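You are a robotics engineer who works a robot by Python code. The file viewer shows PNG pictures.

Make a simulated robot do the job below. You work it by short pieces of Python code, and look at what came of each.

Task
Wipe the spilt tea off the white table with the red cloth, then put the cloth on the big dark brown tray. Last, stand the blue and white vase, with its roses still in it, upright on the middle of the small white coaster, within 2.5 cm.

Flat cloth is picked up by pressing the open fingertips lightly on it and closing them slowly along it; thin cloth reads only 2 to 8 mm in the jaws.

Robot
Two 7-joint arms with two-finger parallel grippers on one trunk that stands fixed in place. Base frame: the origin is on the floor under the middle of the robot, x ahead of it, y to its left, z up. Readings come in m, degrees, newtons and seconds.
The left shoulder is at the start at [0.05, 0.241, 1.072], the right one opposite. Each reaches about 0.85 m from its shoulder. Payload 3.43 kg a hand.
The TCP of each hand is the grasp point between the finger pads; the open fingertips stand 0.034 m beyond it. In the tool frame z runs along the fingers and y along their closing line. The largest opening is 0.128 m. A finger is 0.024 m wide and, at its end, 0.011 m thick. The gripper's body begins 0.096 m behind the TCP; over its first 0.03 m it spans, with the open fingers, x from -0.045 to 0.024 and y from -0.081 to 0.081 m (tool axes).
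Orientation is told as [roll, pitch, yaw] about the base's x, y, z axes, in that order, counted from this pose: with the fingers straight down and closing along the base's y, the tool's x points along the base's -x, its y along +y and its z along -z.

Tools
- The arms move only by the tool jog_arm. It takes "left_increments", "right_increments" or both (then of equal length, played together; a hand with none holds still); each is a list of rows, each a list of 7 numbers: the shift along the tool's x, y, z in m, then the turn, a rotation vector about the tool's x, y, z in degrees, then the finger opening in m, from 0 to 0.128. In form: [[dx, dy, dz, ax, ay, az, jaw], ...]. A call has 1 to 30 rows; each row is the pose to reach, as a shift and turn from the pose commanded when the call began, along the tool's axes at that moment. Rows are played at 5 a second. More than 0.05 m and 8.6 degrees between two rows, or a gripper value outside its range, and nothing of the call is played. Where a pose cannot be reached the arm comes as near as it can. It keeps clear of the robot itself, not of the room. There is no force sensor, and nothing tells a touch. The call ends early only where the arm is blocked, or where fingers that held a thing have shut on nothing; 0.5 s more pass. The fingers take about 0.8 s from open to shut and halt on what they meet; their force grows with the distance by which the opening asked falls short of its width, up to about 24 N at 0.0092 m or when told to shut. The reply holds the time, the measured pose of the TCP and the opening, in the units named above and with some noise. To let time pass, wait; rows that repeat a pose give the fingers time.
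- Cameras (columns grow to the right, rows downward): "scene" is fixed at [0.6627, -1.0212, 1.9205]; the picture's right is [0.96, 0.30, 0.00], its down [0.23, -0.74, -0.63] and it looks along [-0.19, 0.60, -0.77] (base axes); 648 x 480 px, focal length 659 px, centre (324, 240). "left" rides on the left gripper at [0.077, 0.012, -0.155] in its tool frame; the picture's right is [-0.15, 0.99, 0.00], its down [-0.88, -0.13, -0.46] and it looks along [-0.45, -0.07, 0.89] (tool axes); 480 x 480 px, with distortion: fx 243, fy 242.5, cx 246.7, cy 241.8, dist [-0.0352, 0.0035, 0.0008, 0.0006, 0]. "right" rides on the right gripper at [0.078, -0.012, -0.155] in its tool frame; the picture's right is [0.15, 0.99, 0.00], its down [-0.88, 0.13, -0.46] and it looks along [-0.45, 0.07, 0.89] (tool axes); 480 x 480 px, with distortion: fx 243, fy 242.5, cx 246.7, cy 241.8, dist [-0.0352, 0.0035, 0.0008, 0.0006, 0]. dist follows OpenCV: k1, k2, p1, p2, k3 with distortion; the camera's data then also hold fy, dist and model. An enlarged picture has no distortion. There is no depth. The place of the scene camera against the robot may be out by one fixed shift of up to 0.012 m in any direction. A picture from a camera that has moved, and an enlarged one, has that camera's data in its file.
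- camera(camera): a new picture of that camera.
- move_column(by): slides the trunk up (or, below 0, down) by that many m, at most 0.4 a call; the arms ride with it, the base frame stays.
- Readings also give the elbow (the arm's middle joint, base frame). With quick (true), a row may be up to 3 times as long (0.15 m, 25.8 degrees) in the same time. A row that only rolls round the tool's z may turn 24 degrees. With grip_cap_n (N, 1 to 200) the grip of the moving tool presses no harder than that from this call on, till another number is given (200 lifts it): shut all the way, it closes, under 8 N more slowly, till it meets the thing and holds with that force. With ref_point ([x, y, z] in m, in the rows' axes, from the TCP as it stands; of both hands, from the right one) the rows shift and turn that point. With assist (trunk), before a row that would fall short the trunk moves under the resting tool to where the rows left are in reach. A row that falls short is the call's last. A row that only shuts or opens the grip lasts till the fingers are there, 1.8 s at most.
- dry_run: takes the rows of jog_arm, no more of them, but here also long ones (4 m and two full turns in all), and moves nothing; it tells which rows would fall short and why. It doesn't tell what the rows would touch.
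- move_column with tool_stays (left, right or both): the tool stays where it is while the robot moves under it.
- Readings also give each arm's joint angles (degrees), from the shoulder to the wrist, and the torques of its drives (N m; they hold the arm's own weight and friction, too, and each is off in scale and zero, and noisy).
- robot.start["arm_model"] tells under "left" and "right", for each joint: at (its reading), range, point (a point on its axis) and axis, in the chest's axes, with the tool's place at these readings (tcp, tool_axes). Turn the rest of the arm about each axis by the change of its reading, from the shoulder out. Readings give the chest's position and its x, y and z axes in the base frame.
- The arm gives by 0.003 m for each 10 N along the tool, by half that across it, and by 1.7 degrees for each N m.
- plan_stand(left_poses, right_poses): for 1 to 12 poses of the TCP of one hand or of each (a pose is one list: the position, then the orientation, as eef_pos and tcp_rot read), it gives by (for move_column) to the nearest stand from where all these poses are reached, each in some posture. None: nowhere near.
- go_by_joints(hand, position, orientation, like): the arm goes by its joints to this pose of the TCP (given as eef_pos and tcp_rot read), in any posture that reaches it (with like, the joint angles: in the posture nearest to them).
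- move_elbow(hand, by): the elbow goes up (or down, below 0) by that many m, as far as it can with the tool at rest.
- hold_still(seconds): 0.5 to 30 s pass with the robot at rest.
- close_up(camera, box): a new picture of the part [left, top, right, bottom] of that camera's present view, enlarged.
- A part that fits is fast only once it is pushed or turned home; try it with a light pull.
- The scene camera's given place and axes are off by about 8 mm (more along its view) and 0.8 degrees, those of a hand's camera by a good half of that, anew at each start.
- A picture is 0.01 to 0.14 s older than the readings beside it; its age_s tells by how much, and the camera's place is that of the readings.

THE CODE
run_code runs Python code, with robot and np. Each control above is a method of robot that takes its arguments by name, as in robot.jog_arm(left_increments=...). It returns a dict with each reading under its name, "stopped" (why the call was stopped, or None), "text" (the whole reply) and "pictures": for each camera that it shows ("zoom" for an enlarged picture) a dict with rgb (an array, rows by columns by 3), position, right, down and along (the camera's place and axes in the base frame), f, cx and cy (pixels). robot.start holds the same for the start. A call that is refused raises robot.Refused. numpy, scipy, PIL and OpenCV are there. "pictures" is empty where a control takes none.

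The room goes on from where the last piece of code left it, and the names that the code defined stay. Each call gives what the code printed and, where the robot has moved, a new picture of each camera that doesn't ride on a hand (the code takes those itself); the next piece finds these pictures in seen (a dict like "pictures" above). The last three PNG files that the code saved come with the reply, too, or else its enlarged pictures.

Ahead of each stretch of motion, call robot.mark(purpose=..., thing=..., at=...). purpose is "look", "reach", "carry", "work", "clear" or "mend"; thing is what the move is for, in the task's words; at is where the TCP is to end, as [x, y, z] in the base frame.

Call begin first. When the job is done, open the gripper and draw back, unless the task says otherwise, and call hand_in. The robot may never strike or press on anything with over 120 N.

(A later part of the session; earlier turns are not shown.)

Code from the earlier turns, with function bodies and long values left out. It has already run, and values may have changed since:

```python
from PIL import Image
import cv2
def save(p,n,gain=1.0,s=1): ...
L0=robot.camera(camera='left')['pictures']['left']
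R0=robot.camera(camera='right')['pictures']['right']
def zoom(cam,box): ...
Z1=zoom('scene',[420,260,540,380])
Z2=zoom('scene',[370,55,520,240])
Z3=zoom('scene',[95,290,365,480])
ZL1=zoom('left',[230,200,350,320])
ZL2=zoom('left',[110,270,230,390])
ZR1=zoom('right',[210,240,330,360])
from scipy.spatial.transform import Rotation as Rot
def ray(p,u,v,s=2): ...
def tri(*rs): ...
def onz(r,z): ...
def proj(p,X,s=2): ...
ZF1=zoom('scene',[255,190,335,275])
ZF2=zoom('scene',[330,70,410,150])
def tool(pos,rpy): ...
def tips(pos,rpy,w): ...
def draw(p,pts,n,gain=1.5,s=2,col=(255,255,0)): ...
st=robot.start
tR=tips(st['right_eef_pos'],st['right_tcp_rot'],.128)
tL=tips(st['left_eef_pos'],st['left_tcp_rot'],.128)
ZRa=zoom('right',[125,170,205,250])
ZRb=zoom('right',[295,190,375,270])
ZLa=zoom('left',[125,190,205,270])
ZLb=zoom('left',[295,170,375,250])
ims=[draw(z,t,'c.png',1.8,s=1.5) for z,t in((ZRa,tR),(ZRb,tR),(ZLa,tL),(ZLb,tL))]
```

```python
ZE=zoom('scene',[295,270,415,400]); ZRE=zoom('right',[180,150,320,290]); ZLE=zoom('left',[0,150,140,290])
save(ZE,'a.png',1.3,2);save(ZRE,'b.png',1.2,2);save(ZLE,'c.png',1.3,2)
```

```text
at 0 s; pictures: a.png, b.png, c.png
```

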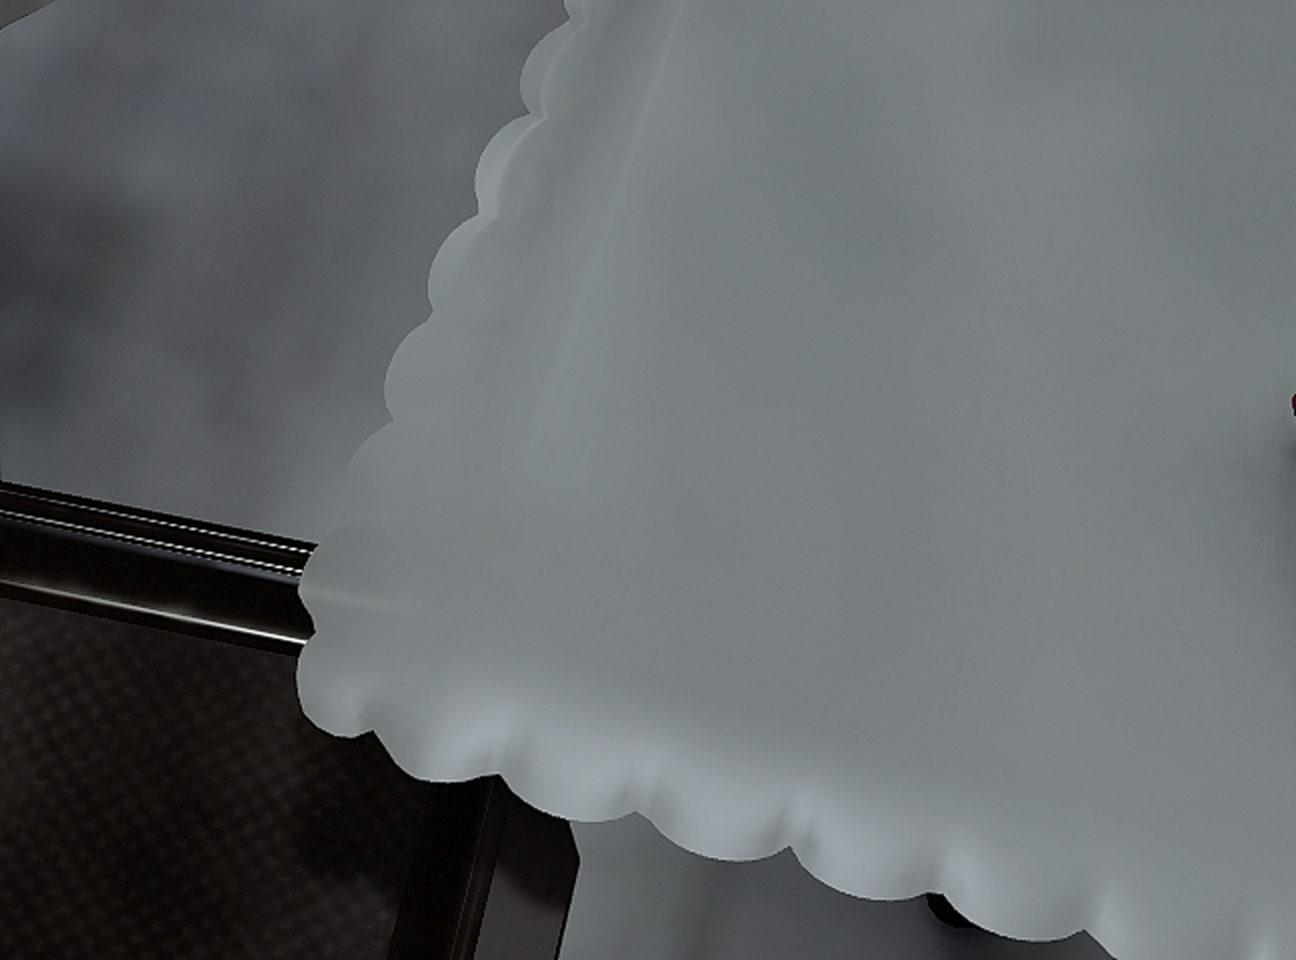

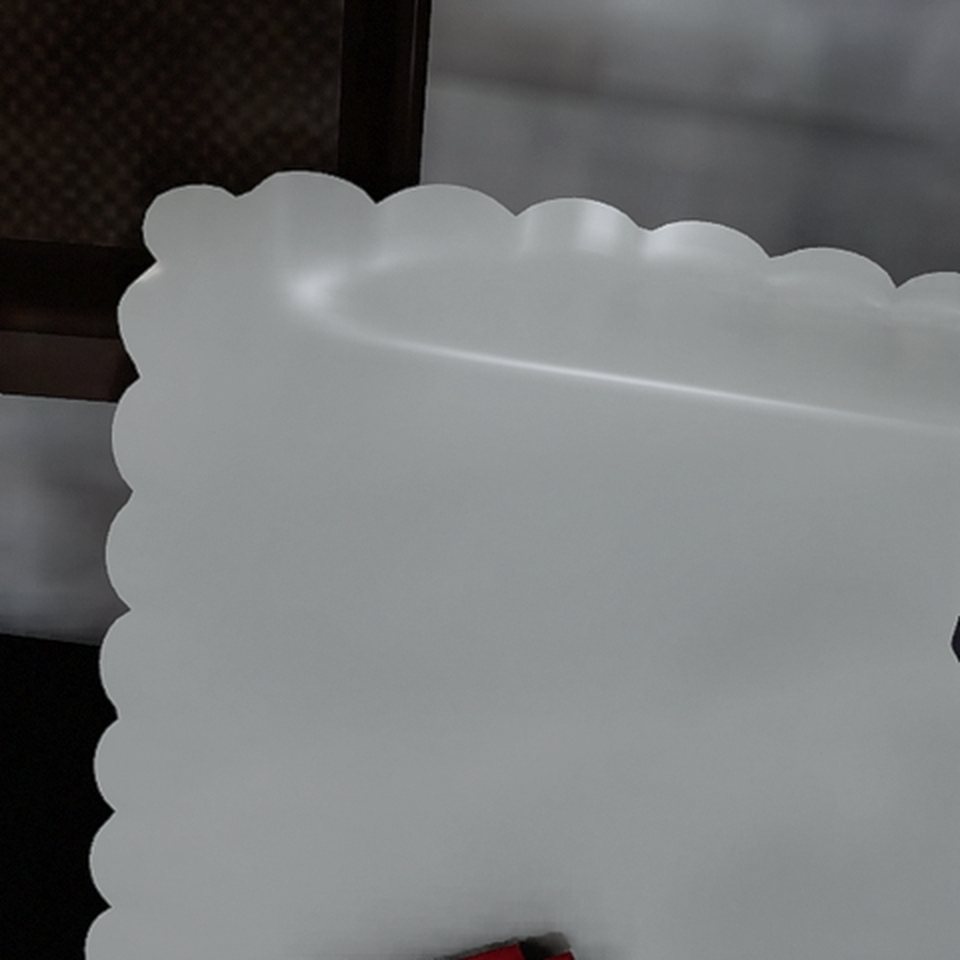

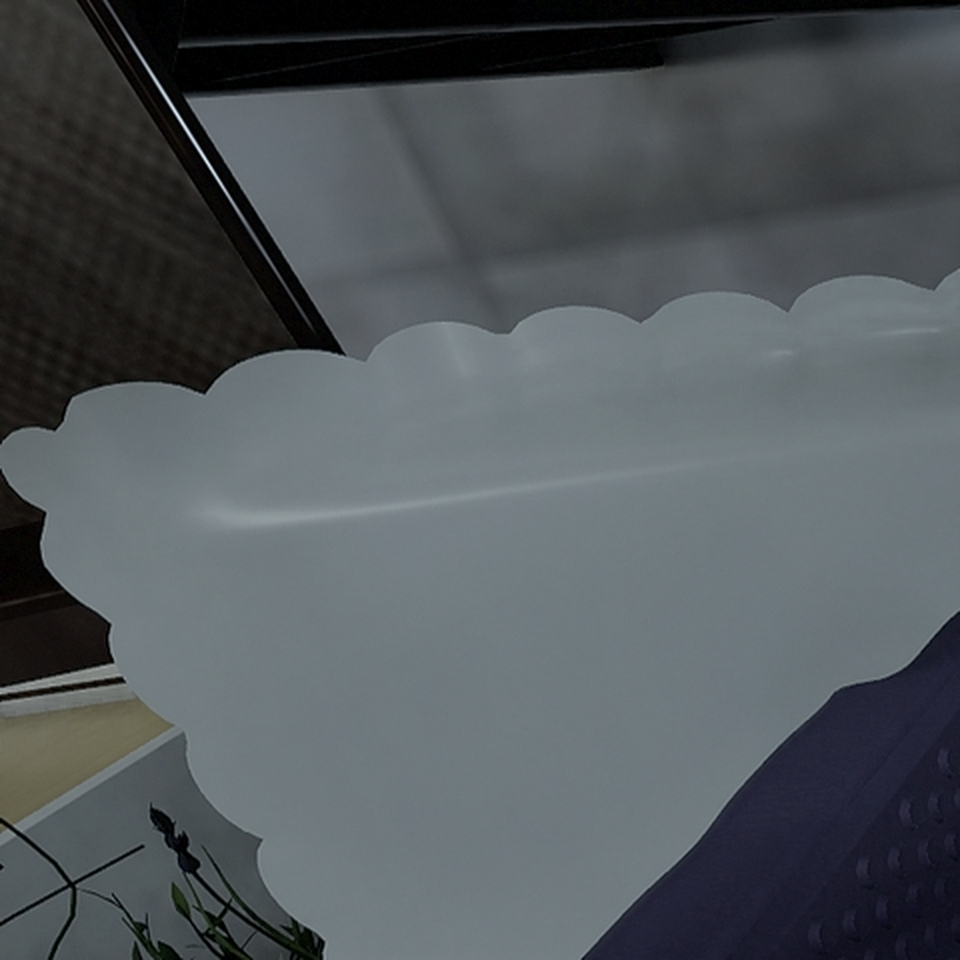

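```python
from scipy.optimize import least_squares
CI={'scene':0,'left':1,'right':2}
cal=np.zeros((3,6))
def corr(p,cam,c=None):
    c=(cal if c is None else c)[CI[cam]]
    A=np.stack([p['right'],p['down'],p['along']],1)
    q=dict(p); q['position']=np.array(p['position'])+A@c[:3]
    B=A@Rot.from_rotvec(c[3:]).as_matrix()
    q['right'],q['down'],q['along']=B.T
    return q
# known: (cam,pic,u,v,s,X,sigma_m)
known=[('scene',ZF1,866,245,2,tR[4],.0008),('scene',ZF1,728,214,2,tR[6],.0008),('scene',ZF1,587,903,2,tR[1],.0012),('scene',ZF1,442,868,2,tR[3],.0012),
('scene',ZF2,768,410,2,tL[4],.0008),('scene',ZF2,645,387,2,tL[6],.0008),('scene',ZF2,580,892,2,tL[1],.0012),('scene',ZF2,452,867,2,tL[3],.0012),
('right',ZRa,426,494,1.5,tR[0],.0007),('right',ZRa,427,253,1.5,tR[2],.0007),('right',ZRb,215,486,1.5,tR[4],.0007),('right',ZRb,283,270,1.5,tR[6],.0007),
('left',ZLa,435,510,1.5,tL[0],.0007),('left',ZLa,360,285,1.5,tL[2],.0007),('left',ZLb,296,491,1.5,tL[4],.0007),('left',ZLb,296,248,1.5,tL[6],.0007)]
S,L,R_='scene','left','right'
shared={
'cl1':[(S,Z1,350,508),(R_,ZR1,424,393)],
'spl':[(S,Z1,788,107),(L,ZL2,812,428)],
'co1':[(S,Z2,690,825),(L,ZL1,279,604)],'co2':[(S,Z2,729,884),(L,ZL1,173,692)],'co3':[(S,Z2,817,902),(L,ZL1,190,805)],'co4':[(S,Z2,881,869),(L,ZL1,309,860)],
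'n0':[(S,ZE,374,731),(R_,ZRE,157,262),(L,ZLE,46,513)],
'n1':[(S,ZE,499,774),(R_,ZRE,139,377),(L,ZLE,110,625)],
'n2':[(S,ZE,636,811),(R_,ZRE,132,491),(L,ZLE,183,729)],
'n3':[(S,ZE,790,846),(R_,ZRE,131,609),(L,ZLE,262,839)],
'n4':[(S,ZE,939,893),(R_,ZRE,118,716)],
'n5':[(S,ZE,1085,930),(R_,ZRE,115,811)],
'm0':[(S,ZE,315,632),(R_,ZRE,238,197),(L,ZLE,56,431)],
'm1':[(S,ZE,352,525),(R_,ZRE,377,204),(L,ZLE,205,394)],
'm2':[(S,ZE,393,420),(R_,ZRE,517,216),(L,ZLE,366,362)],
'm3':[(S,ZE,433,313),(R_,ZRE,648,231),(L,ZLE,508,334)],
'm4':[(S,ZE,479,213),(R_,ZRE,770,257),(L,ZLE,642,323)],
'm5':[(S,ZE,530,113),(R_,ZRE,896,288),(L,ZLE,789,312)],
'bl':[(S,Z3,598,280),(R_,R0,470,118)],
}
def ba():
    names=list(shared)
    X0=np.array([tri(*[ray(p,u,v) for c,p,u,v in shared[n]])[0] for n in names])
    sig=np.array([[.009,.009,.013]+[np.radians(.6)]*3,[.003,.003,.005]+[np.radians(.35)]*3,[.003,.003,.005]+[np.radians(.35)]*3])
    def res(x):
        c=x[:18].reshape(3,6);X=x[18:].reshape(-1,3);r=[(c/sig).ravel()]
        for cam,p,u,v,s,P,sg in known:
            q=corr(p,cam,c);d=(P-q['position'])@q['along']
            r.append((proj(q,P,s)[0]-[u,v])/s/p['f']*d/sg)
        for n,P in zip(names,X):
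            for cam,p,u,v in shared[n]:
                q=corr(p,cam,c);d=(P-q['position'])@q['along']
                sg=np.hypot(.0005,d/p['f']*.8)
                r.append((proj(q,P,2)[0]-[u,v])/2/p['f']*d/sg)
        return np.concatenate(r)
    o=least_squares(res,np.r_[np.zeros(18),X0.ravel()],loss='soft_l1',x_scale=.01)
    cov=np.linalg.inv(o.jac.T@o.jac);sd=np.sqrt(np.diag(cov))
    print('rms',np.sqrt(np.mean(o.fun**2)),'max',abs(o.fun).max())
    c=o.x[:18].reshape(3,6);print(c[:,:3],np.degrees(c[:,3:]))
    for n,P,s in zip(names,o.x[18:].reshape(-1,3),sd[18:].reshape(-1,3)):print(n,P,s)
    return c
cal=ba()
```

```text
rms 0.44186262953886407 max 2.503815080407108
[[-0.002   0.0029  0.0108]
 [-0.0031 -0.001   0.0125]
 [-0.0003 -0.001   0.0022]] [[ 0.6082  0.4343  0.5873]
 [ 0.0639  0.3124  0.6825]
 [-0.1399 -0.133   0.0204]]
cl1 [ 0.6836 -0.2327  0.7453] [0.0018 0.0015 0.0028]
spl [ 0.779  -0.0538  0.7271] [0.0019 0.0013 0.0023]
co1 [0.6542 0.0897 0.7343] [0.0016 0.0013 0.0022]
co2 [0.6773 0.0581 0.7351] [0.0016 0.0012 0.0022]
co3 [0.7167 0.0574 0.7355] [0.0018 0.0013 0.0023]
co4 [0.7425 0.0875 0.7343] [0.0018 0.0014 0.0023]
n0 [ 0.4619 -0.396   0.7242] [0.0014 0.0014 0.0021]
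n1 [ 0.4984 -0.3992  0.7245] [0.0015 0.0014 0.0021]
n2 [ 0.5366 -0.3992  0.724 ] [0.0015 0.0014 0.0022]
n3 [ 0.5789 -0.3975  0.7242] [0.0016 0.0014 0.0022]
n4 [ 0.6203 -0.3997  0.7243] [0.0018 0.0015 0.0024]
n5 [ 0.6597 -0.3989  0.7236] [0.0019 0.0015 0.0025]
m0 [ 0.4382 -0.3734  0.7281] [0.0014 0.0013 0.0021]
m1 [ 0.4363 -0.3334  0.7203] [0.0013 0.0013 0.002 ]
m2 [ 0.436  -0.2912  0.7111] [0.0013 0.0012 0.002 ]
m3 [ 0.4357 -0.2501  0.7068] [0.0013 0.0012 0.0019]
m4 [ 0.4387 -0.2111  0.7057] [0.0013 0.0011 0.0019]
m5 [ 0.4429 -0.1693  0.7031] [0.0013 0.0011 0.0019]
bl [ 0.2285 -0.3608  0.6774] [0.002 0.002 0.004]
at 0 s; pictures: none, as the robot has not moved
```

```python
def cr(cam,p,u,v,s=2): return ray(corr(p,cam),u,v,s)
ZT=0.728
cl=np.array([onz(cr(S,Z1,*a),0.741) for a in [(350,508),(768,493),(893,835),(452,900)]]);print('cloth',cl,cl.mean(0))
for i in range(4):
    e=cl[(i+1)%4]-cl[i];print(np.linalg.norm(e),np.degrees(np.arctan2(e[1],e[0])))
im=Z1['rgb'].astype(int); m=((im[...,1]-im[...,2])>6).astype(np.uint8); m[200:]=0
cn=max(cv2.findContours(m,cv2.RETR_EXTERNAL,cv2.CHAIN_APPROX_NONE)[0],key=len)[:,0]
sp=np.array([onz(cr(S,Z1,u+.5,v+.5,1),ZT) for u,v in cn]);print('spill',sp.min(0),sp.max(0),sp.mean(0));print(sp[::30,:2])
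co=np.array([onz(cr(S,Z2,*a),0.735) for a in [(690,825),(729,884),(817,902),(881,869),(877,804),(805,761),(723,768)]]);print('coaster',co,co.mean(0))
# vase base
vb=np.array([onz(cr(S,Z2,*a),ZT+.002) for a in [(430,728),(445,750),(470,766),(510,773),(550,767),(577,752),(592,730)]]+[onz(cr(L,ZL1,*a),ZT+.002) for a in [(275,205),(300,160),(350,117),(400,97),(450,92),(500,100),(545,122)]])
print(vb)
o=least_squares(lambda x:np.hypot(vb[:,0]-x[0],vb[:,1]-x[1])-x[2],[.55,.1,.04]);print(o.x,o.fun)
for z in (0.64,0.66,0.68):print('tray',z,[onz(cr(S,Z3,*a),z)[:2] for a in [(340,262),(145,755),(985,945),(1120,390)]])
print('blue',[onz(cr(S,Z3,*a),.677) for a in [(382,228),(598,280),(560,405),(333,368)]])
print('spray',onz(cr(S,Z2,1130,360),ZT))
ZRT=zoom('right',[60,0,280,220]); ZRV=zoom('right',[380,220,480,340]); ZV=zoom('scene',[380,120,460,210])
save(ZRT,'a.png',1.8,2);save(ZRV,'b.png',1.3,2);save(ZV,'c.png',1.5,2)
```

```text
cloth [[ 0.6839 -0.2291  0.741 ]
 [ 0.788  -0.1935  0.741 ]
 [ 0.8305 -0.286   0.741 ]
 [ 0.7279 -0.3352  0.741 ]] [ 0.7576 -0.2609  0.741 ]
0.10999005827068958 18.872486064037155
0.101754995300969 -65.35618817724867
0.11373360023115459 -154.38288403935667
0.1148273254153149 112.50538687256822
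spill [ 0.7496 -0.1122  0.728 ] [ 0.8428 -0.0467  0.728 ] [ 0.7984 -0.0812  0.728 ]
[[ 0.7864 -0.0492]
 [ 0.7711 -0.0603]
 [ 0.7561 -0.0734]
 [ 0.7516 -0.0934]
 [ 0.7666 -0.1073]
 [ 0.7833 -0.1101]
 [ 0.7995 -0.1095]
 [ 0.8159 -0.1115]
 [ 0.8316 -0.1076]
 [ 0.8412 -0.0846]
 [ 0.8387 -0.0641]
 [ 0.8269 -0.0503]
 [ 0.8102 -0.0487]
 [ 0.7934 -0.0471]]
coaster [[0.6542 0.0891 0.735 ]
 [0.6772 0.0582 0.735 ]
 [0.7172 0.0587 0.735 ]
 [0.7424 0.0869 0.735 ]
 [0.7354 0.1269 0.735 ]
 [0.6994 0.1448 0.735 ]
 [0.6632 0.1294 0.735 ]] [0.6984 0.0991 0.735 ]
[[0.5253 0.1207 0.73  ]
 [0.5351 0.1086 0.73  ]
 [0.5486 0.1017 0.73  ]
 [0.5675 0.1026 0.73  ]
 [0.5849 0.1118 0.73  ]
 [0.5953 0.125  0.73  ]
 [0.5995 0.1412 0.73  ]
 [0.5431 0.1027 0.73  ]
 [0.5326 0.1099 0.73  ]
 [0.5238 0.1227 0.73  ]
 [0.5207 0.1346 0.73  ]
 [0.5213 0.1462 0.73  ]
 [0.5251 0.1575 0.73  ]
 [0.5322 0.1675 0.73  ]]
[0.5592 0.1394 0.039 ] [-0.0002  0.0002  0.0002 -0.0012 -0.0012 -0.0001  0.0014  0.0012  0.0008
  0.0002 -0.0002 -0.0005 -0.0004 -0.    ]
tray 0.64 [array([ 0.0959, -0.3659]), array([ 0.1211, -0.6087]), array([ 0.4826, -0.5849]), array([ 0.4641, -0.3275])]
tray 0.66 [array([ 0.1048, -0.3762]), array([ 0.1296, -0.6152]), array([ 0.4854, -0.5917]), array([ 0.4672, -0.3383])]
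tray 0.68 [array([ 0.1136, -0.3864]), array([ 0.1381, -0.6216]), array([ 0.4882, -0.5985]), array([ 0.4703, -0.3492])]
blue [array([ 0.1229, -0.3629,  0.677 ]), array([ 0.2281, -0.3605,  0.677 ]), array([ 0.2363, -0.4243,  0.677 ]), array([ 0.1329, -0.4357,  0.677 ])]
spray [0.8226 0.4898 0.728 ]
at 0 s; pictures: a.png, b.png, c.png
```

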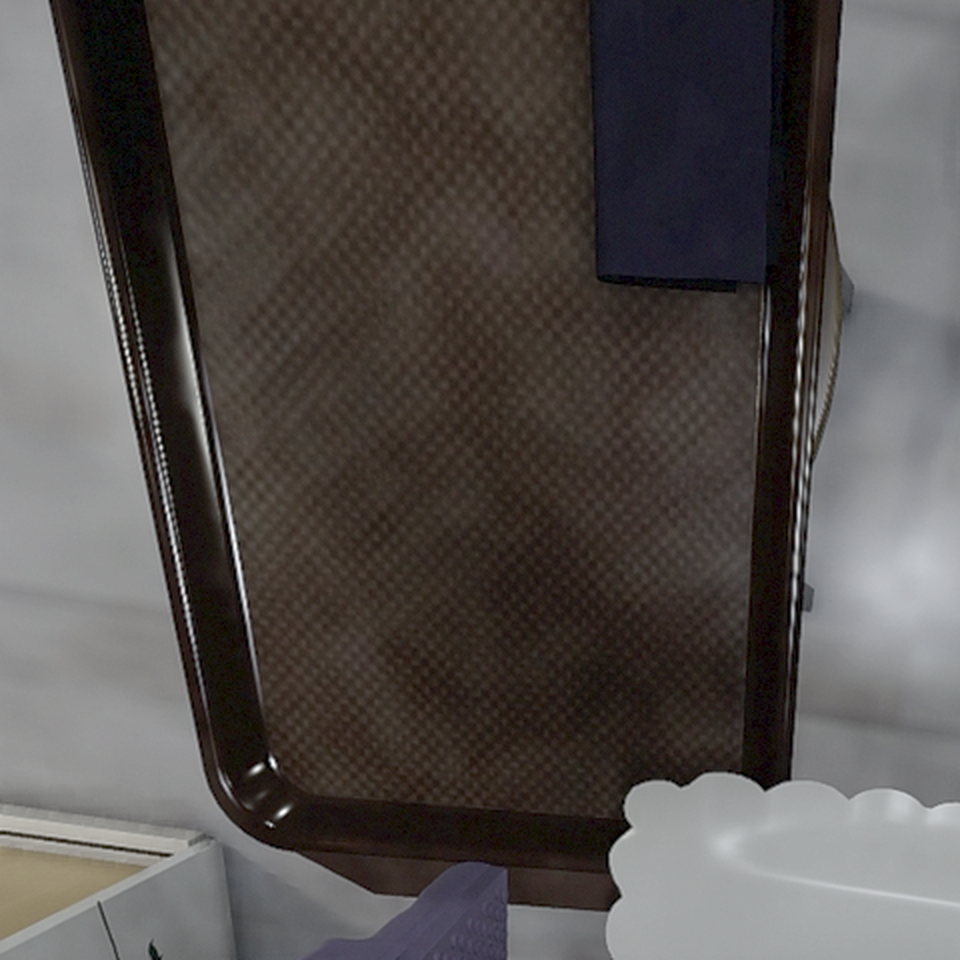

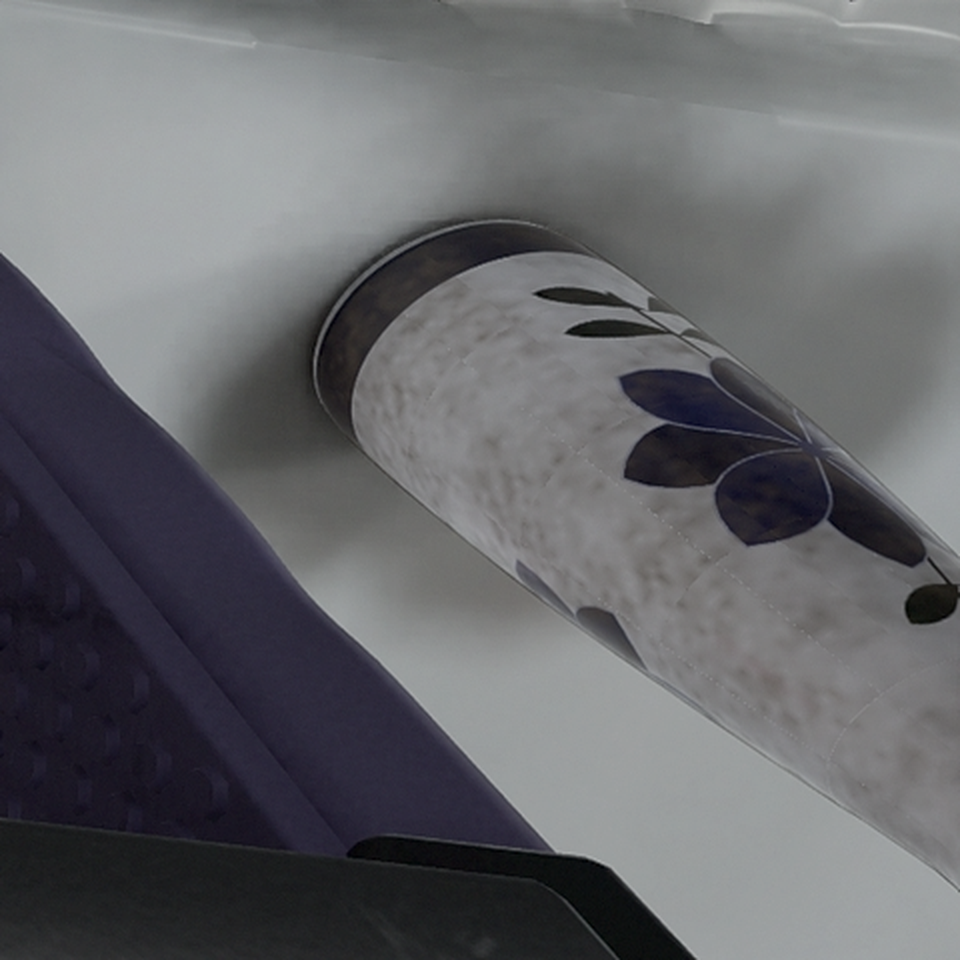

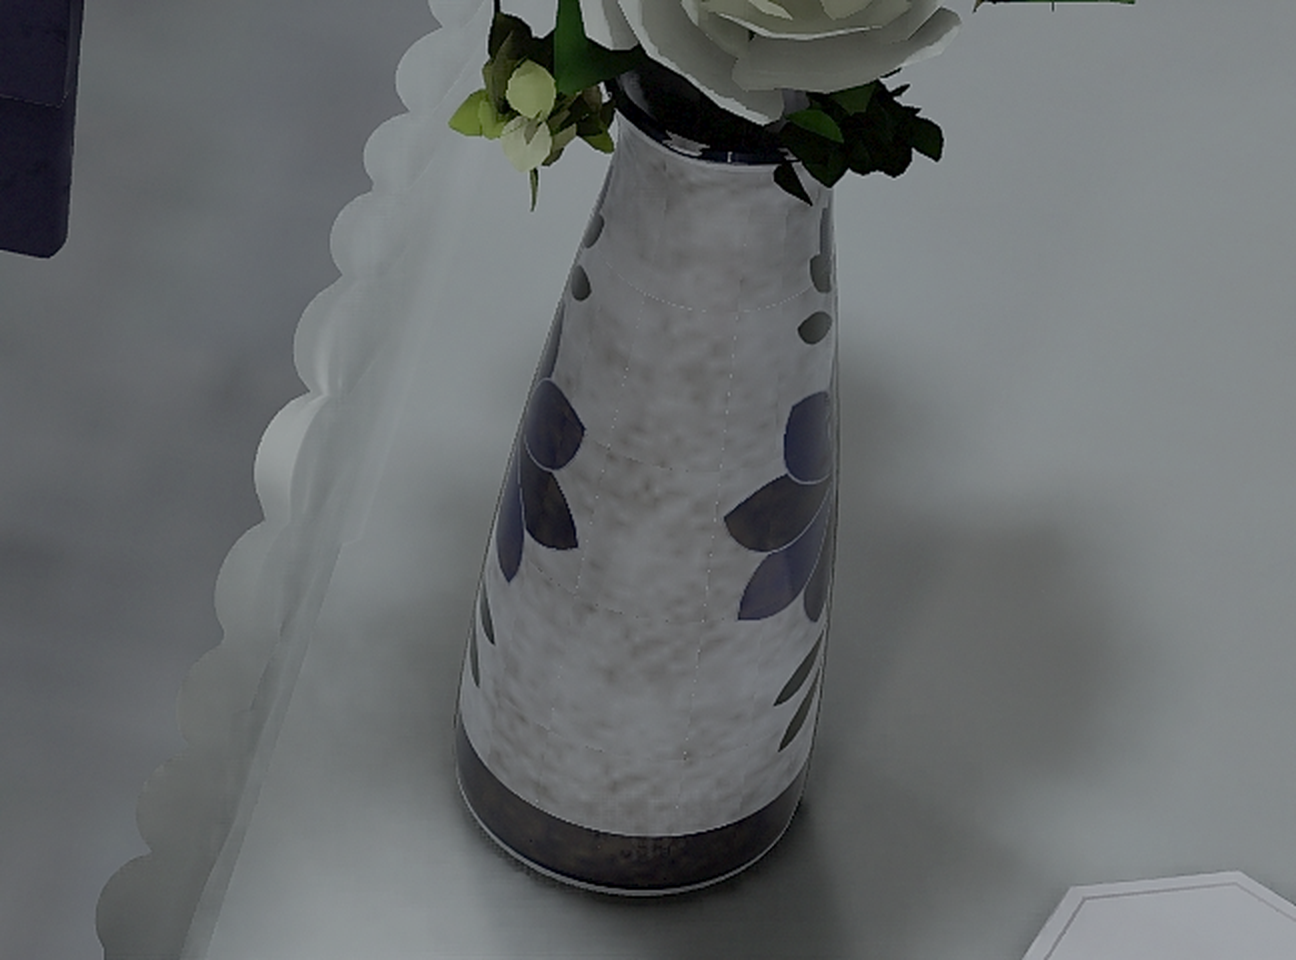

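```python
VC=np.array([0.5592,0.1394])
def prof(r):
    o,d=r; t=((VC-o[:2])@d[:2])/(d[:2]@d[:2]); P=o+t*d; return round(P[2],3), round(float(np.cross(d[:2],P[:2]-VC)/np.linalg.norm(d[:2])),4)
print([prof(cr(S,ZV,*a)) for a in [(455,720),(477,590),(520,440),(557,310),(598,205),(618,135),(606,90)]])
print([prof(cr(S,ZV,*a)) for a in [(812,750),(830,620),(840,450),(838,310),(832,200)]])
print([prof(cr(R_,ZRV,*a)) for a in [(590,254),(700,333),(830,436),(958,550),(356,444),(480,550),(645,670),(830,795),(958,888)]])
print('flower',tri(cr(S,Z2,460,380),cr(L,ZL1,397,750)),tri(cr(S,Z2,408,130),cr(L,ZL1,775,448)),tri(cr(S,Z2,382,277),cr(L,ZL1,230,943)),tri(cr(S,Z2,393,238),cr(L,ZL1,770,745)))
print([prof(cr(S,Z2,*a)) for a in [(382,277),(408,130),(755,336),(765,215),(660,405),(422,395),(590,75)]])
for z in (.64,.65,.66,.67):
    a=[onz(cr(S,Z3,*q),z)[:2] for q in [(300,798),(900,936)]]; b=[onz(cr(R_,ZRT,*q),z)[:2] for q in [(150,30),(258,690)]]
    a2=[onz(cr(S,Z3,*q),z)[:2] for q in [(620,302),(1000,377)]]; b2=[onz(cr(R_,ZRT,*q),z)[:2] for q in [(758,320),(743,740)]]
    f=lambda a,b:[np.cross((a[1]-a[0])/np.linalg.norm(a[1]-a[0]),x-a[0]).round(4) for x in b]
    print(z,f(a,b),f(a2,b2))
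print('handle',tri(cr(S,Z3,1130,830),cr(R_,ZRT,373,892)))

def Rtool(tilt,yaw): return Rot.from_euler('xyz',[0,-tilt,yaw],degrees=True).as_matrix()@np.diag([-1,1,-1.])
def rpy(R): return Rot.from_matrix(R@np.diag([-1,1,-1.])).as_euler('xyz',degrees=True)
cmd={h:[np.array(st[h+'_eef_pos']),Rtool(0,0),.128] for h in ('left','right')}
def rows_for(h,poses):
    p0,R0_,_=cmd[h]
    return [[*map(float,R0_.T@(p-p0)),*map(float,Rot.from_matrix(R0_.T@R).as_rotvec(degrees=True)),float(j)] for p,R,j in poses]
def ease(n,a=.3):
    t=np.arange(1,n+1)/n; v=1/(1-a)
    return np.where(t<a,v*t*t/(2*a),np.where(t>1-a,1-v*(1-t)**2/(2*a),v*(t-a/2)))
def bez(P,s):
    P=[np.array(x,float) for x in P]
    while len(P)>1: P=[(1-s)*a+s*b for a,b in zip(P,P[1:])]
    return P[0]
def path(h,ctrl,R1=None,j1=None,n=12,start=None,rs=(0,1)):
    p0,Ra,j0=start or cmd[h]; R1=Ra if R1 is None else R1; j1=j0 if j1 is None else j1
    P=[p0]+list(ctrl); u=np.linspace(0,1,200); C=np.array([bez(P,x) for x in u]); Lc=np.r_[0,np.cumsum(np.linalg.norm(np.diff(C,axis=0),axis=1))]
    rv=Rot.from_matrix(Ra.T@R1).as_rotvec(); out=[]
    for s in ease(n):
        uu=np.interp(s*Lc[-1],Lc,u) if Lc[-1]>1e-9 else s
        r=np.clip((s-rs[0])/(rs[1]-rs[0]),0,1)
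        out.append([bez(P,uu),Ra@Rot.from_rotvec(rv*r).as_matrix(),j0+(j1-j0)*s])
    return out
def dry(h,poses): 
    r=robot.dry_run(**{h+'_increments':rows_for(h,poses)}); print(r['text']); return r
EDGE=np.array([.012,0,.034])
def tcp_for(edge,R): return np.array(edge,float)-R@EDGE
for tilt in (45,50):
    Rg=Rtool(tilt,22);Rw=Rtool(tilt,12)
    dry('right',[[tcp_for([.745,-.266,.80],Rg),Rg,.07],[tcp_for([.76,-.26,.732],Rg),Rg,.07],[tcp_for([.81,-.16,.732],Rw),Rw,0],[tcp_for([.80,-.08,.732],Rw),Rw,0],[tcp_for([.785,-.01,.732],Rw),Rw,0],[tcp_for([.82,-.075,.732],Rw),Rw,0],[tcp_for([.835,-.075,.732],Rw),Rw,0]])
```

```text
[(np.float64(0.742), 0.041), (np.float64(0.784), 0.0398), (np.float64(0.831), 0.0346), (np.float64(0.871), 0.0304), (np.float64(0.901), 0.0247), (np.float64(0.921), 0.0226), (np.float64(0.933), 0.0264)]
[(np.float64(0.749), -0.0408), (np.float64(0.79), -0.0395), (np.float64(0.842), -0.035), (np.float64(0.881), -0.0293), (np.float64(0.911), -0.024)]
[(np.float64(0.744), 0.0406), (np.float64(0.785), 0.0395), (np.float64(0.829), 0.0366), (np.float64(0.868), 0.0319), (np.float64(0.745), -0.0399), (np.float64(0.797), -0.0381), (np.float64(0.85), -0.0324), (np.float64(0.896), -0.0257), (np.float64(0.925), -0.0227)]
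flower (array([0.5208, 0.1039, 0.9579]), array([0.0002, 0.0002])) (array([0.4643, 0.1479, 1.024 ]), array([0.0229, 0.0229])) (array([0.4869, 0.0832, 1.0213]), array([0.0007, 0.0007])) (array([0.4836, 0.1345, 1.0044]), array([0.0037, 0.0037]))
[(np.float64(0.985), 0.0807), (np.float64(1.061), 0.0762), (np.float64(0.979), -0.0771), (np.float64(1.04), -0.0711), (np.float64(0.933), -0.0437), (np.float64(0.922), 0.0582), (np.float64(1.094), 0.007)]
0.64 [np.float64(-0.0231), np.float64(-0.0237)] [np.float64(-0.0161), np.float64(-0.015)]
0.65 [np.float64(-0.0144), np.float64(-0.015)] [np.float64(-0.01), np.float64(-0.0089)]
0.66 [np.float64(-0.0058), np.float64(-0.0064)] [np.float64(-0.0039), np.float64(-0.0029)]
0.67 [np.float64(0.0029), np.float64(0.0023)] [np.float64(0.0021), np.float64(0.0032)]
handle (array([ 0.5298, -0.5409,  0.6858]), array([0.0004, 0.0004]))
right hand would fall short: row 1, 2, 3, 6, 7 (row 1: joint 7 at its end (1 is at the shoulder); short by 0.013 m and 2.0 degrees; no clear posture reaches the last pose from here; with assist the robot looks for a place from which the rows are in reach)
right hand would fall short: row 1, 2, 7 (row 1: joint 7 at its end (1 is at the shoulder); short by 0.005 m and 1.0 degrees; the last pose is in reach with the trunk moved by -0.1 m; with assist the robot looks for a place from which the rows are in reach)
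at 0 s; pictures: scene
```

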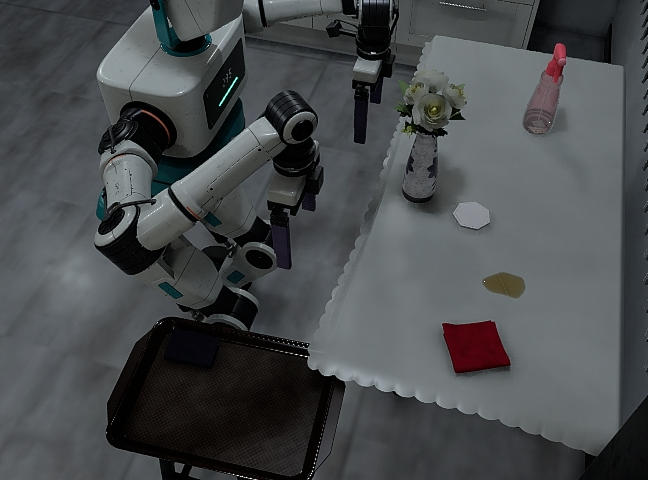

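```python
AM=st['arm_model']
def fk(h,q,chest=None):
    m=AM[h]; chest=np.array(st['chest position'] if chest is None else chest)
    R=np.eye(3);t=np.zeros(3);P=[];A=[]
    for i in range(7):
        a=np.array(m['axis'][i]);a=a/np.linalg.norm(a);p=np.array(m['point'][i])
        P.append(R@p+t+chest);A.append(R@a)
        Ri=Rot.from_rotvec(a*np.radians(q[i]-m['at'][i])).as_matrix()
        t=t+R@(p-Ri@p);R=R@Ri
    return R@np.array(m['tcp'])+t+chest,R@np.array(m['tool_axes']).T,np.array(P),np.array(A)
def ik(h,p,R,q0,chest=None):
    rg=np.array(AM[h]['range'],float);q0=np.clip(q0,rg[:,0]+1e-3,rg[:,1]-1e-3)
    def f(q):
        a,B,_,_=fk(h,q,chest); return np.r_[(a-p)*1000,Rot.from_matrix(B.T@R).as_rotvec(degrees=True)*3,(q-q0)*.02]
    o=least_squares(f,q0,bounds=(rg[:,0],rg[:,1])); return o.x,np.linalg.norm(o.fun[:6])
for tilt,yaw in ((48,10),(50,12),(50,16)):
    Rg=Rtool(tilt,yaw);Rw=Rtool(tilt,10)
    pre=tcp_for([.75,-.263,.79],Rg)
    ps=path('right',[[.62,-.29,1.0],pre+[-.01,0,.08],pre],Rg,.07,16,rs=(0,.85))
    ps+=[[tcp_for([.76,-.26,.732],Rg),Rg,.07],[tcp_for([.81,-.16,.732],Rw),Rw,0],[tcp_for([.80,-.08,.732],Rw),Rw,0],[tcp_for([.785,-.01,.732],Rw),Rw,0],[tcp_for([.82,-.075,.732],Rw),Rw,0]]
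    dry('right',ps)
    q=np.array(st['right_joint angles'])
    for i,(p_,R1,j) in enumerate(ps):
        q,e=ik('right',p_,R1,q)
        if i>=15 or i%4==0:print(i,q.round(),round(e,1),fk('right',q)[2][3])
```

```text
every row is in reach
0 [ 119.   59.  -86.  100.  -69.  115. -133.] 0.0 [ 0.2053 -0.4955  1.1579]
4 [ 113.   56.  -87.   96.  -82.  100. -141.] 0.0 [ 0.2257 -0.4854  1.1476]
8 [ 101.   51.  -90.   89. -100.   69. -147.] 0.0 [ 0.257  -0.4693  1.1103]
12 [  86.   43.  -93.   76. -117.   40. -144.] 0.0 [ 0.2881 -0.4397  1.0511]
15 [  82.   41.  -94.   71. -119.   36. -145.] 0.0 [ 0.2958 -0.4279  1.0356]
16 [  77.   36.  -95.   62. -120.   29. -145.] 0.0 [ 0.3054 -0.4065  1.0078]
17 [  76.   14.  -93.   37. -115.   30. -152.] 0.0 [ 0.3472 -0.2942  0.9969]
18 [  77.    5.  -95.   35. -122.   33. -140.] 0.0 [ 0.352  -0.2474  0.9972]
19 [  77.   -4.  -97.   31. -126.   36. -133.] 0.0 [ 0.3489 -0.1985  0.9967]
20 [  75.   -9.  -84.    8. -111.   29. -166.] 1.8 [ 0.344  -0.1749  0.9944]
every row is in reach
0 [ 119.   59.  -86.  100.  -69.  115. -133.] 0.0 [ 0.2053 -0.4956  1.1579]
4 [ 113.   56.  -87.   96.  -82.   99. -142.] 0.0 [ 0.2238 -0.487   1.1466]
8 [ 100.   52.  -90.   90. -100.   68. -148.] 0.0 [ 0.2522 -0.474   1.1075]
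12 [  84.   45.  -93.   77. -118.   37. -146.] 0.0 [ 0.2825 -0.4458  1.0471]
15 [  81.   42.  -94.   72. -119.   33. -146.] 0.0 [ 0.2904 -0.434   1.0317]
16 [  75.   37.  -94.   63. -121.   26. -147.] 0.0 [ 0.3005 -0.4125  1.0041]
17 [  76.   15.  -94.   40. -119.   28. -146.] 0.0 [ 0.345  -0.3028  0.9947]
18 [  76.    7.  -95.   39. -128.   32. -134.] 0.0 [ 0.3508 -0.2563  0.9937]
19 [  76.   -2.  -96.   35. -133.   35. -128.] 0.0 [ 0.3491 -0.2084  0.9926]
20 [  74.   -4.  -87.   18. -118.   28. -154.] 0.1 [ 0.3472 -0.2013  0.9885]
every row is in reach
0 [ 119.   59.  -86.  100.  -69.  115. -133.] 0.0 [ 0.2052 -0.4956  1.1579]
4 [ 113.   56.  -87.   96.  -82.   99. -143.] 0.0 [ 0.2231 -0.4878  1.1458]
8 [ 100.   53.  -89.   89.  -98.   67. -152.] 0.0 [ 0.2502 -0.4761  1.1055]
12 [  84.   46.  -92.   75. -111.   35. -156.] 0.0 [ 0.28   -0.4483  1.045 ]
15 [  80.   43.  -92.   70. -111.   31. -158.] 0.0 [ 0.2882 -0.4363  1.0297]
16 [  75.   38.  -93.   61. -110.   24. -161.] 0.0 [ 0.2987 -0.4144  1.0023]
17 [  76.   15.  -94.   40. -119.   28. -146.] 0.0 [ 0.3451 -0.3027  0.9951]
18 [  76.    7.  -95.   39. -128.   32. -134.] 0.0 [ 0.3509 -0.2562  0.9941]
19 [  76.   -2.  -96.   35. -132.   35. -127.] 0.0 [ 0.3492 -0.2083  0.993 ]
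20 [  74.   -4.  -88.   18. -118.   28. -154.] 0.1 [ 0.3472 -0.2013  0.9887]
at 0 s; pictures: scene
```

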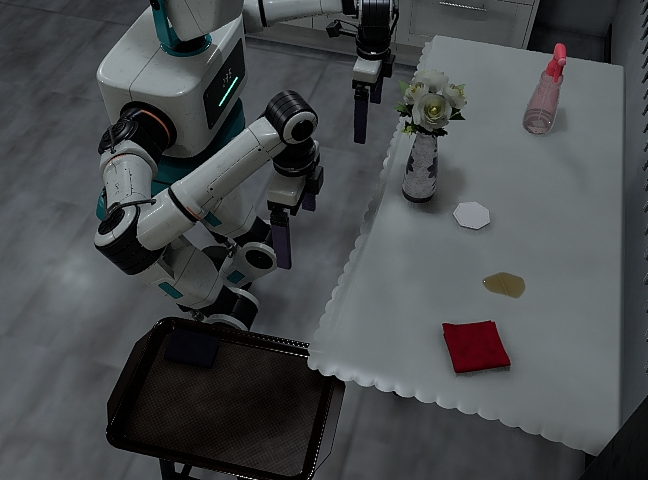

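```python
log=[]
def run(h,poses,**kw):
    r=robot.jog_arm(**{h+'_increments':rows_for(h,poses)},**kw)
    cmd[h]=[np.array(poses[-1][0]),poses[-1][1],poses[-1][2]]
    log.append(r)
    print('t',r['time_s'],'stopped',r['stopped'],'pos',r[h+'_eef_pos'],'err',np.array(r[h+'_eef_pos'])-cmd[h][0],'rot',r[h+'_tcp_rot'],'w',r[h+'_width'],'\n q',r[h+'_joint angles'],'tq',r[h+'_joint torques'],'chest',r['chest position'])
    if r['stopped']: print(r['text'])
    return r
Rg=Rtool(50,15)
pre=tcp_for([.756,-.261,.785],Rg)
ps=path('right',[[.60,-.29,1.0],pre+[-.02,0,.08],pre],Rg,.07,17,rs=(0,.85))
robot.mark(purpose='reach',thing='red cloth',at=pre.tolist())
r=run('right',ps)
R1p=robot.camera(camera='right')['pictures']['right']; save(R1p,'a.png',1.2,2)
ZR2=zoom('right',[160,100,340,280]); save(ZR2,'b.png',1.2,2)
```

```text
t 3.9 stopped None pos [0.7397, -0.2682, 0.8166] err [ 0.0014 -0.0025  0.0006] rot [-0.2, -49.8, 15.0] w 0.0703 
 q [81.9, 40.6, -96.1, 67.1, -110.6, 29.4, -155.2] tq [15.73, 1.51, 6.15, 0.52, -0.16, -0.71, 0.2] chest [-0.0004, -0.0008, 1.0726]
at 4 s; pictures: scene, a.png, b.png
```

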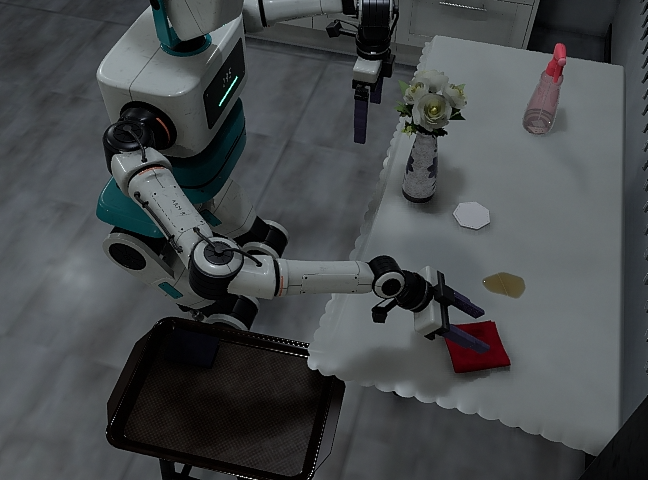

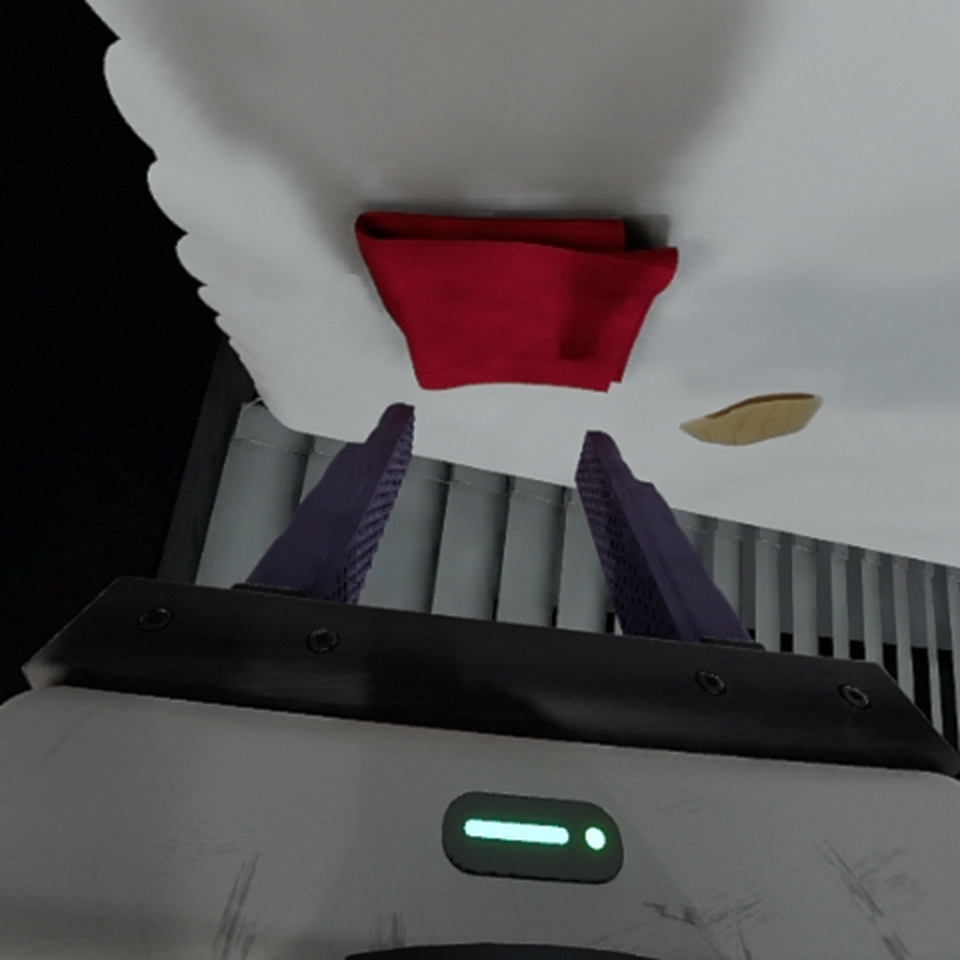

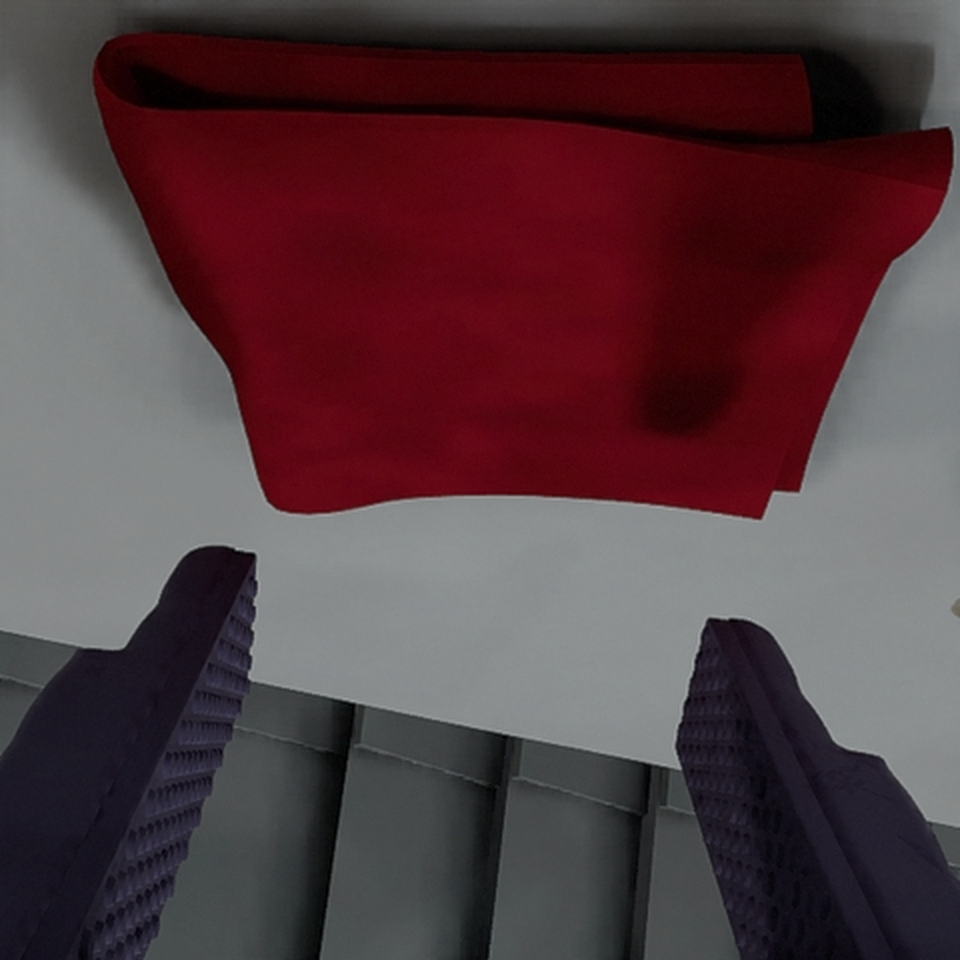

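```python
ZR3=zoom('right',[330,170,420,250]); ZS3=zoom('scene',[425,280,525,380])
t2=tips(r['right_eef_pos'],r['right_tcp_rot'],r['right_width'])
draw(corr(ZS3,S),t2,'a.png',1.6)
shared['cl2']=[(S,Z1,768,493),(R_,ZR2,762,519)]
shared['cl2b']=[(S,Z1,736,483),(R_,ZR2,799,491)]
shared['cl1b']=[(R_,ZR1,364,379),(R_,ZR2,802,55)]
shared['cl1c']=[(R_,ZR1,425,390),(R_,ZR2,949,127)]
shared['n5'].append((R_,R1p,120,39))
known+= [(R_,ZR2,256,553,2,t2[2],.0007),(R_,ZR2,707,619,2,t2[6],.0007),(R_,ZR2,677,750,2,t2[4],.0007)]
cal=ba()
sp=np.array([onz(cr(S,Z1,u+.5,v+.5,1),ZT) for u,v in cn])
draw(corr(ZR3,R_),sp[::4],'b.png',1.2)
print(tri(cr(S,Z1,893,835),cr(R_,ZR2,272,503)),tri(cr(S,Z1,452,900),cr(R_,ZR2,95,70)))
```

```text
rms 4.98025287247167 max 62.51035413658585
[[-0.0036 -0.0033  0.0045]
 [-0.0034 -0.0019  0.0119]
 [-0.0019 -0.0016 -0.0005]] [[ 0.3119  0.543   0.2585]
 [-0.2287  0.4399  0.5497]
 [-0.497  -0.0448 -0.2325]]
cl1 [ 0.6871 -0.2323  0.746 ] [0.0017 0.0013 0.002 ]
spl [ 0.7823 -0.053   0.7279] [0.0018 0.0013 0.0017]
co1 [0.6565 0.0906 0.7342] [0.0015 0.0014 0.0018]
co2 [0.6798 0.0589 0.7352] [0.0016 0.0013 0.0017]
co3 [0.7193 0.0583 0.7359] [0.0018 0.0014 0.0019]
co4 [0.7452 0.0886 0.7348] [0.0017 0.0015 0.0018]
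n0 [ 0.4648 -0.3974  0.7234] [0.0013 0.0011 0.002 ]
n1 [ 0.5015 -0.4004  0.724 ] [0.0013 0.001  0.002 ]
n2 [ 0.5399 -0.4004  0.7238] [0.0014 0.001  0.0019]
n3 [ 0.5824 -0.3985  0.7242] [0.0015 0.001  0.0019]
n4 [ 0.6241 -0.4006  0.7249] [0.0017 0.0011 0.002 ]
n5 [ 0.6705 -0.3926  0.715 ] [0.002  0.0012 0.0019]
m0 [ 0.4409 -0.3747  0.7272] [0.0012 0.001  0.002 ]
m1 [ 0.4389 -0.3346  0.7193] [0.0012 0.001  0.0019]
m2 [ 0.4385 -0.2922  0.71  ] [0.0011 0.001  0.0019]
m3 [ 0.4381 -0.251   0.7058] [0.0011 0.001  0.0018]
m4 [ 0.4409 -0.2117  0.7047] [0.0011 0.001  0.0018]
m5 [ 0.4451 -0.1698  0.7021] [0.0011 0.001  0.0018]
bl [ 0.2303 -0.363   0.6751] [0.0015 0.0019 0.0041]
cl2 [ 0.7918 -0.1931  0.7421] [0.002  0.0013 0.0013]
cl2b [ 0.7838 -0.1899  0.7382] [0.002  0.0014 0.0014]
cl1b [ 0.7    -0.2485  0.7261] [0.0032 0.0017 0.0035]
cl1c [ 0.6942 -0.23    0.734 ] [0.0026 0.0017 0.0028]
(array([ 0.8342, -0.2874,  0.747 ]), array([0.0008, 0.0008])) (array([ 0.7321, -0.3331,  0.7384]), array([0.0001, 0.0001]))
at 4 s; pictures: a.png, b.png
```

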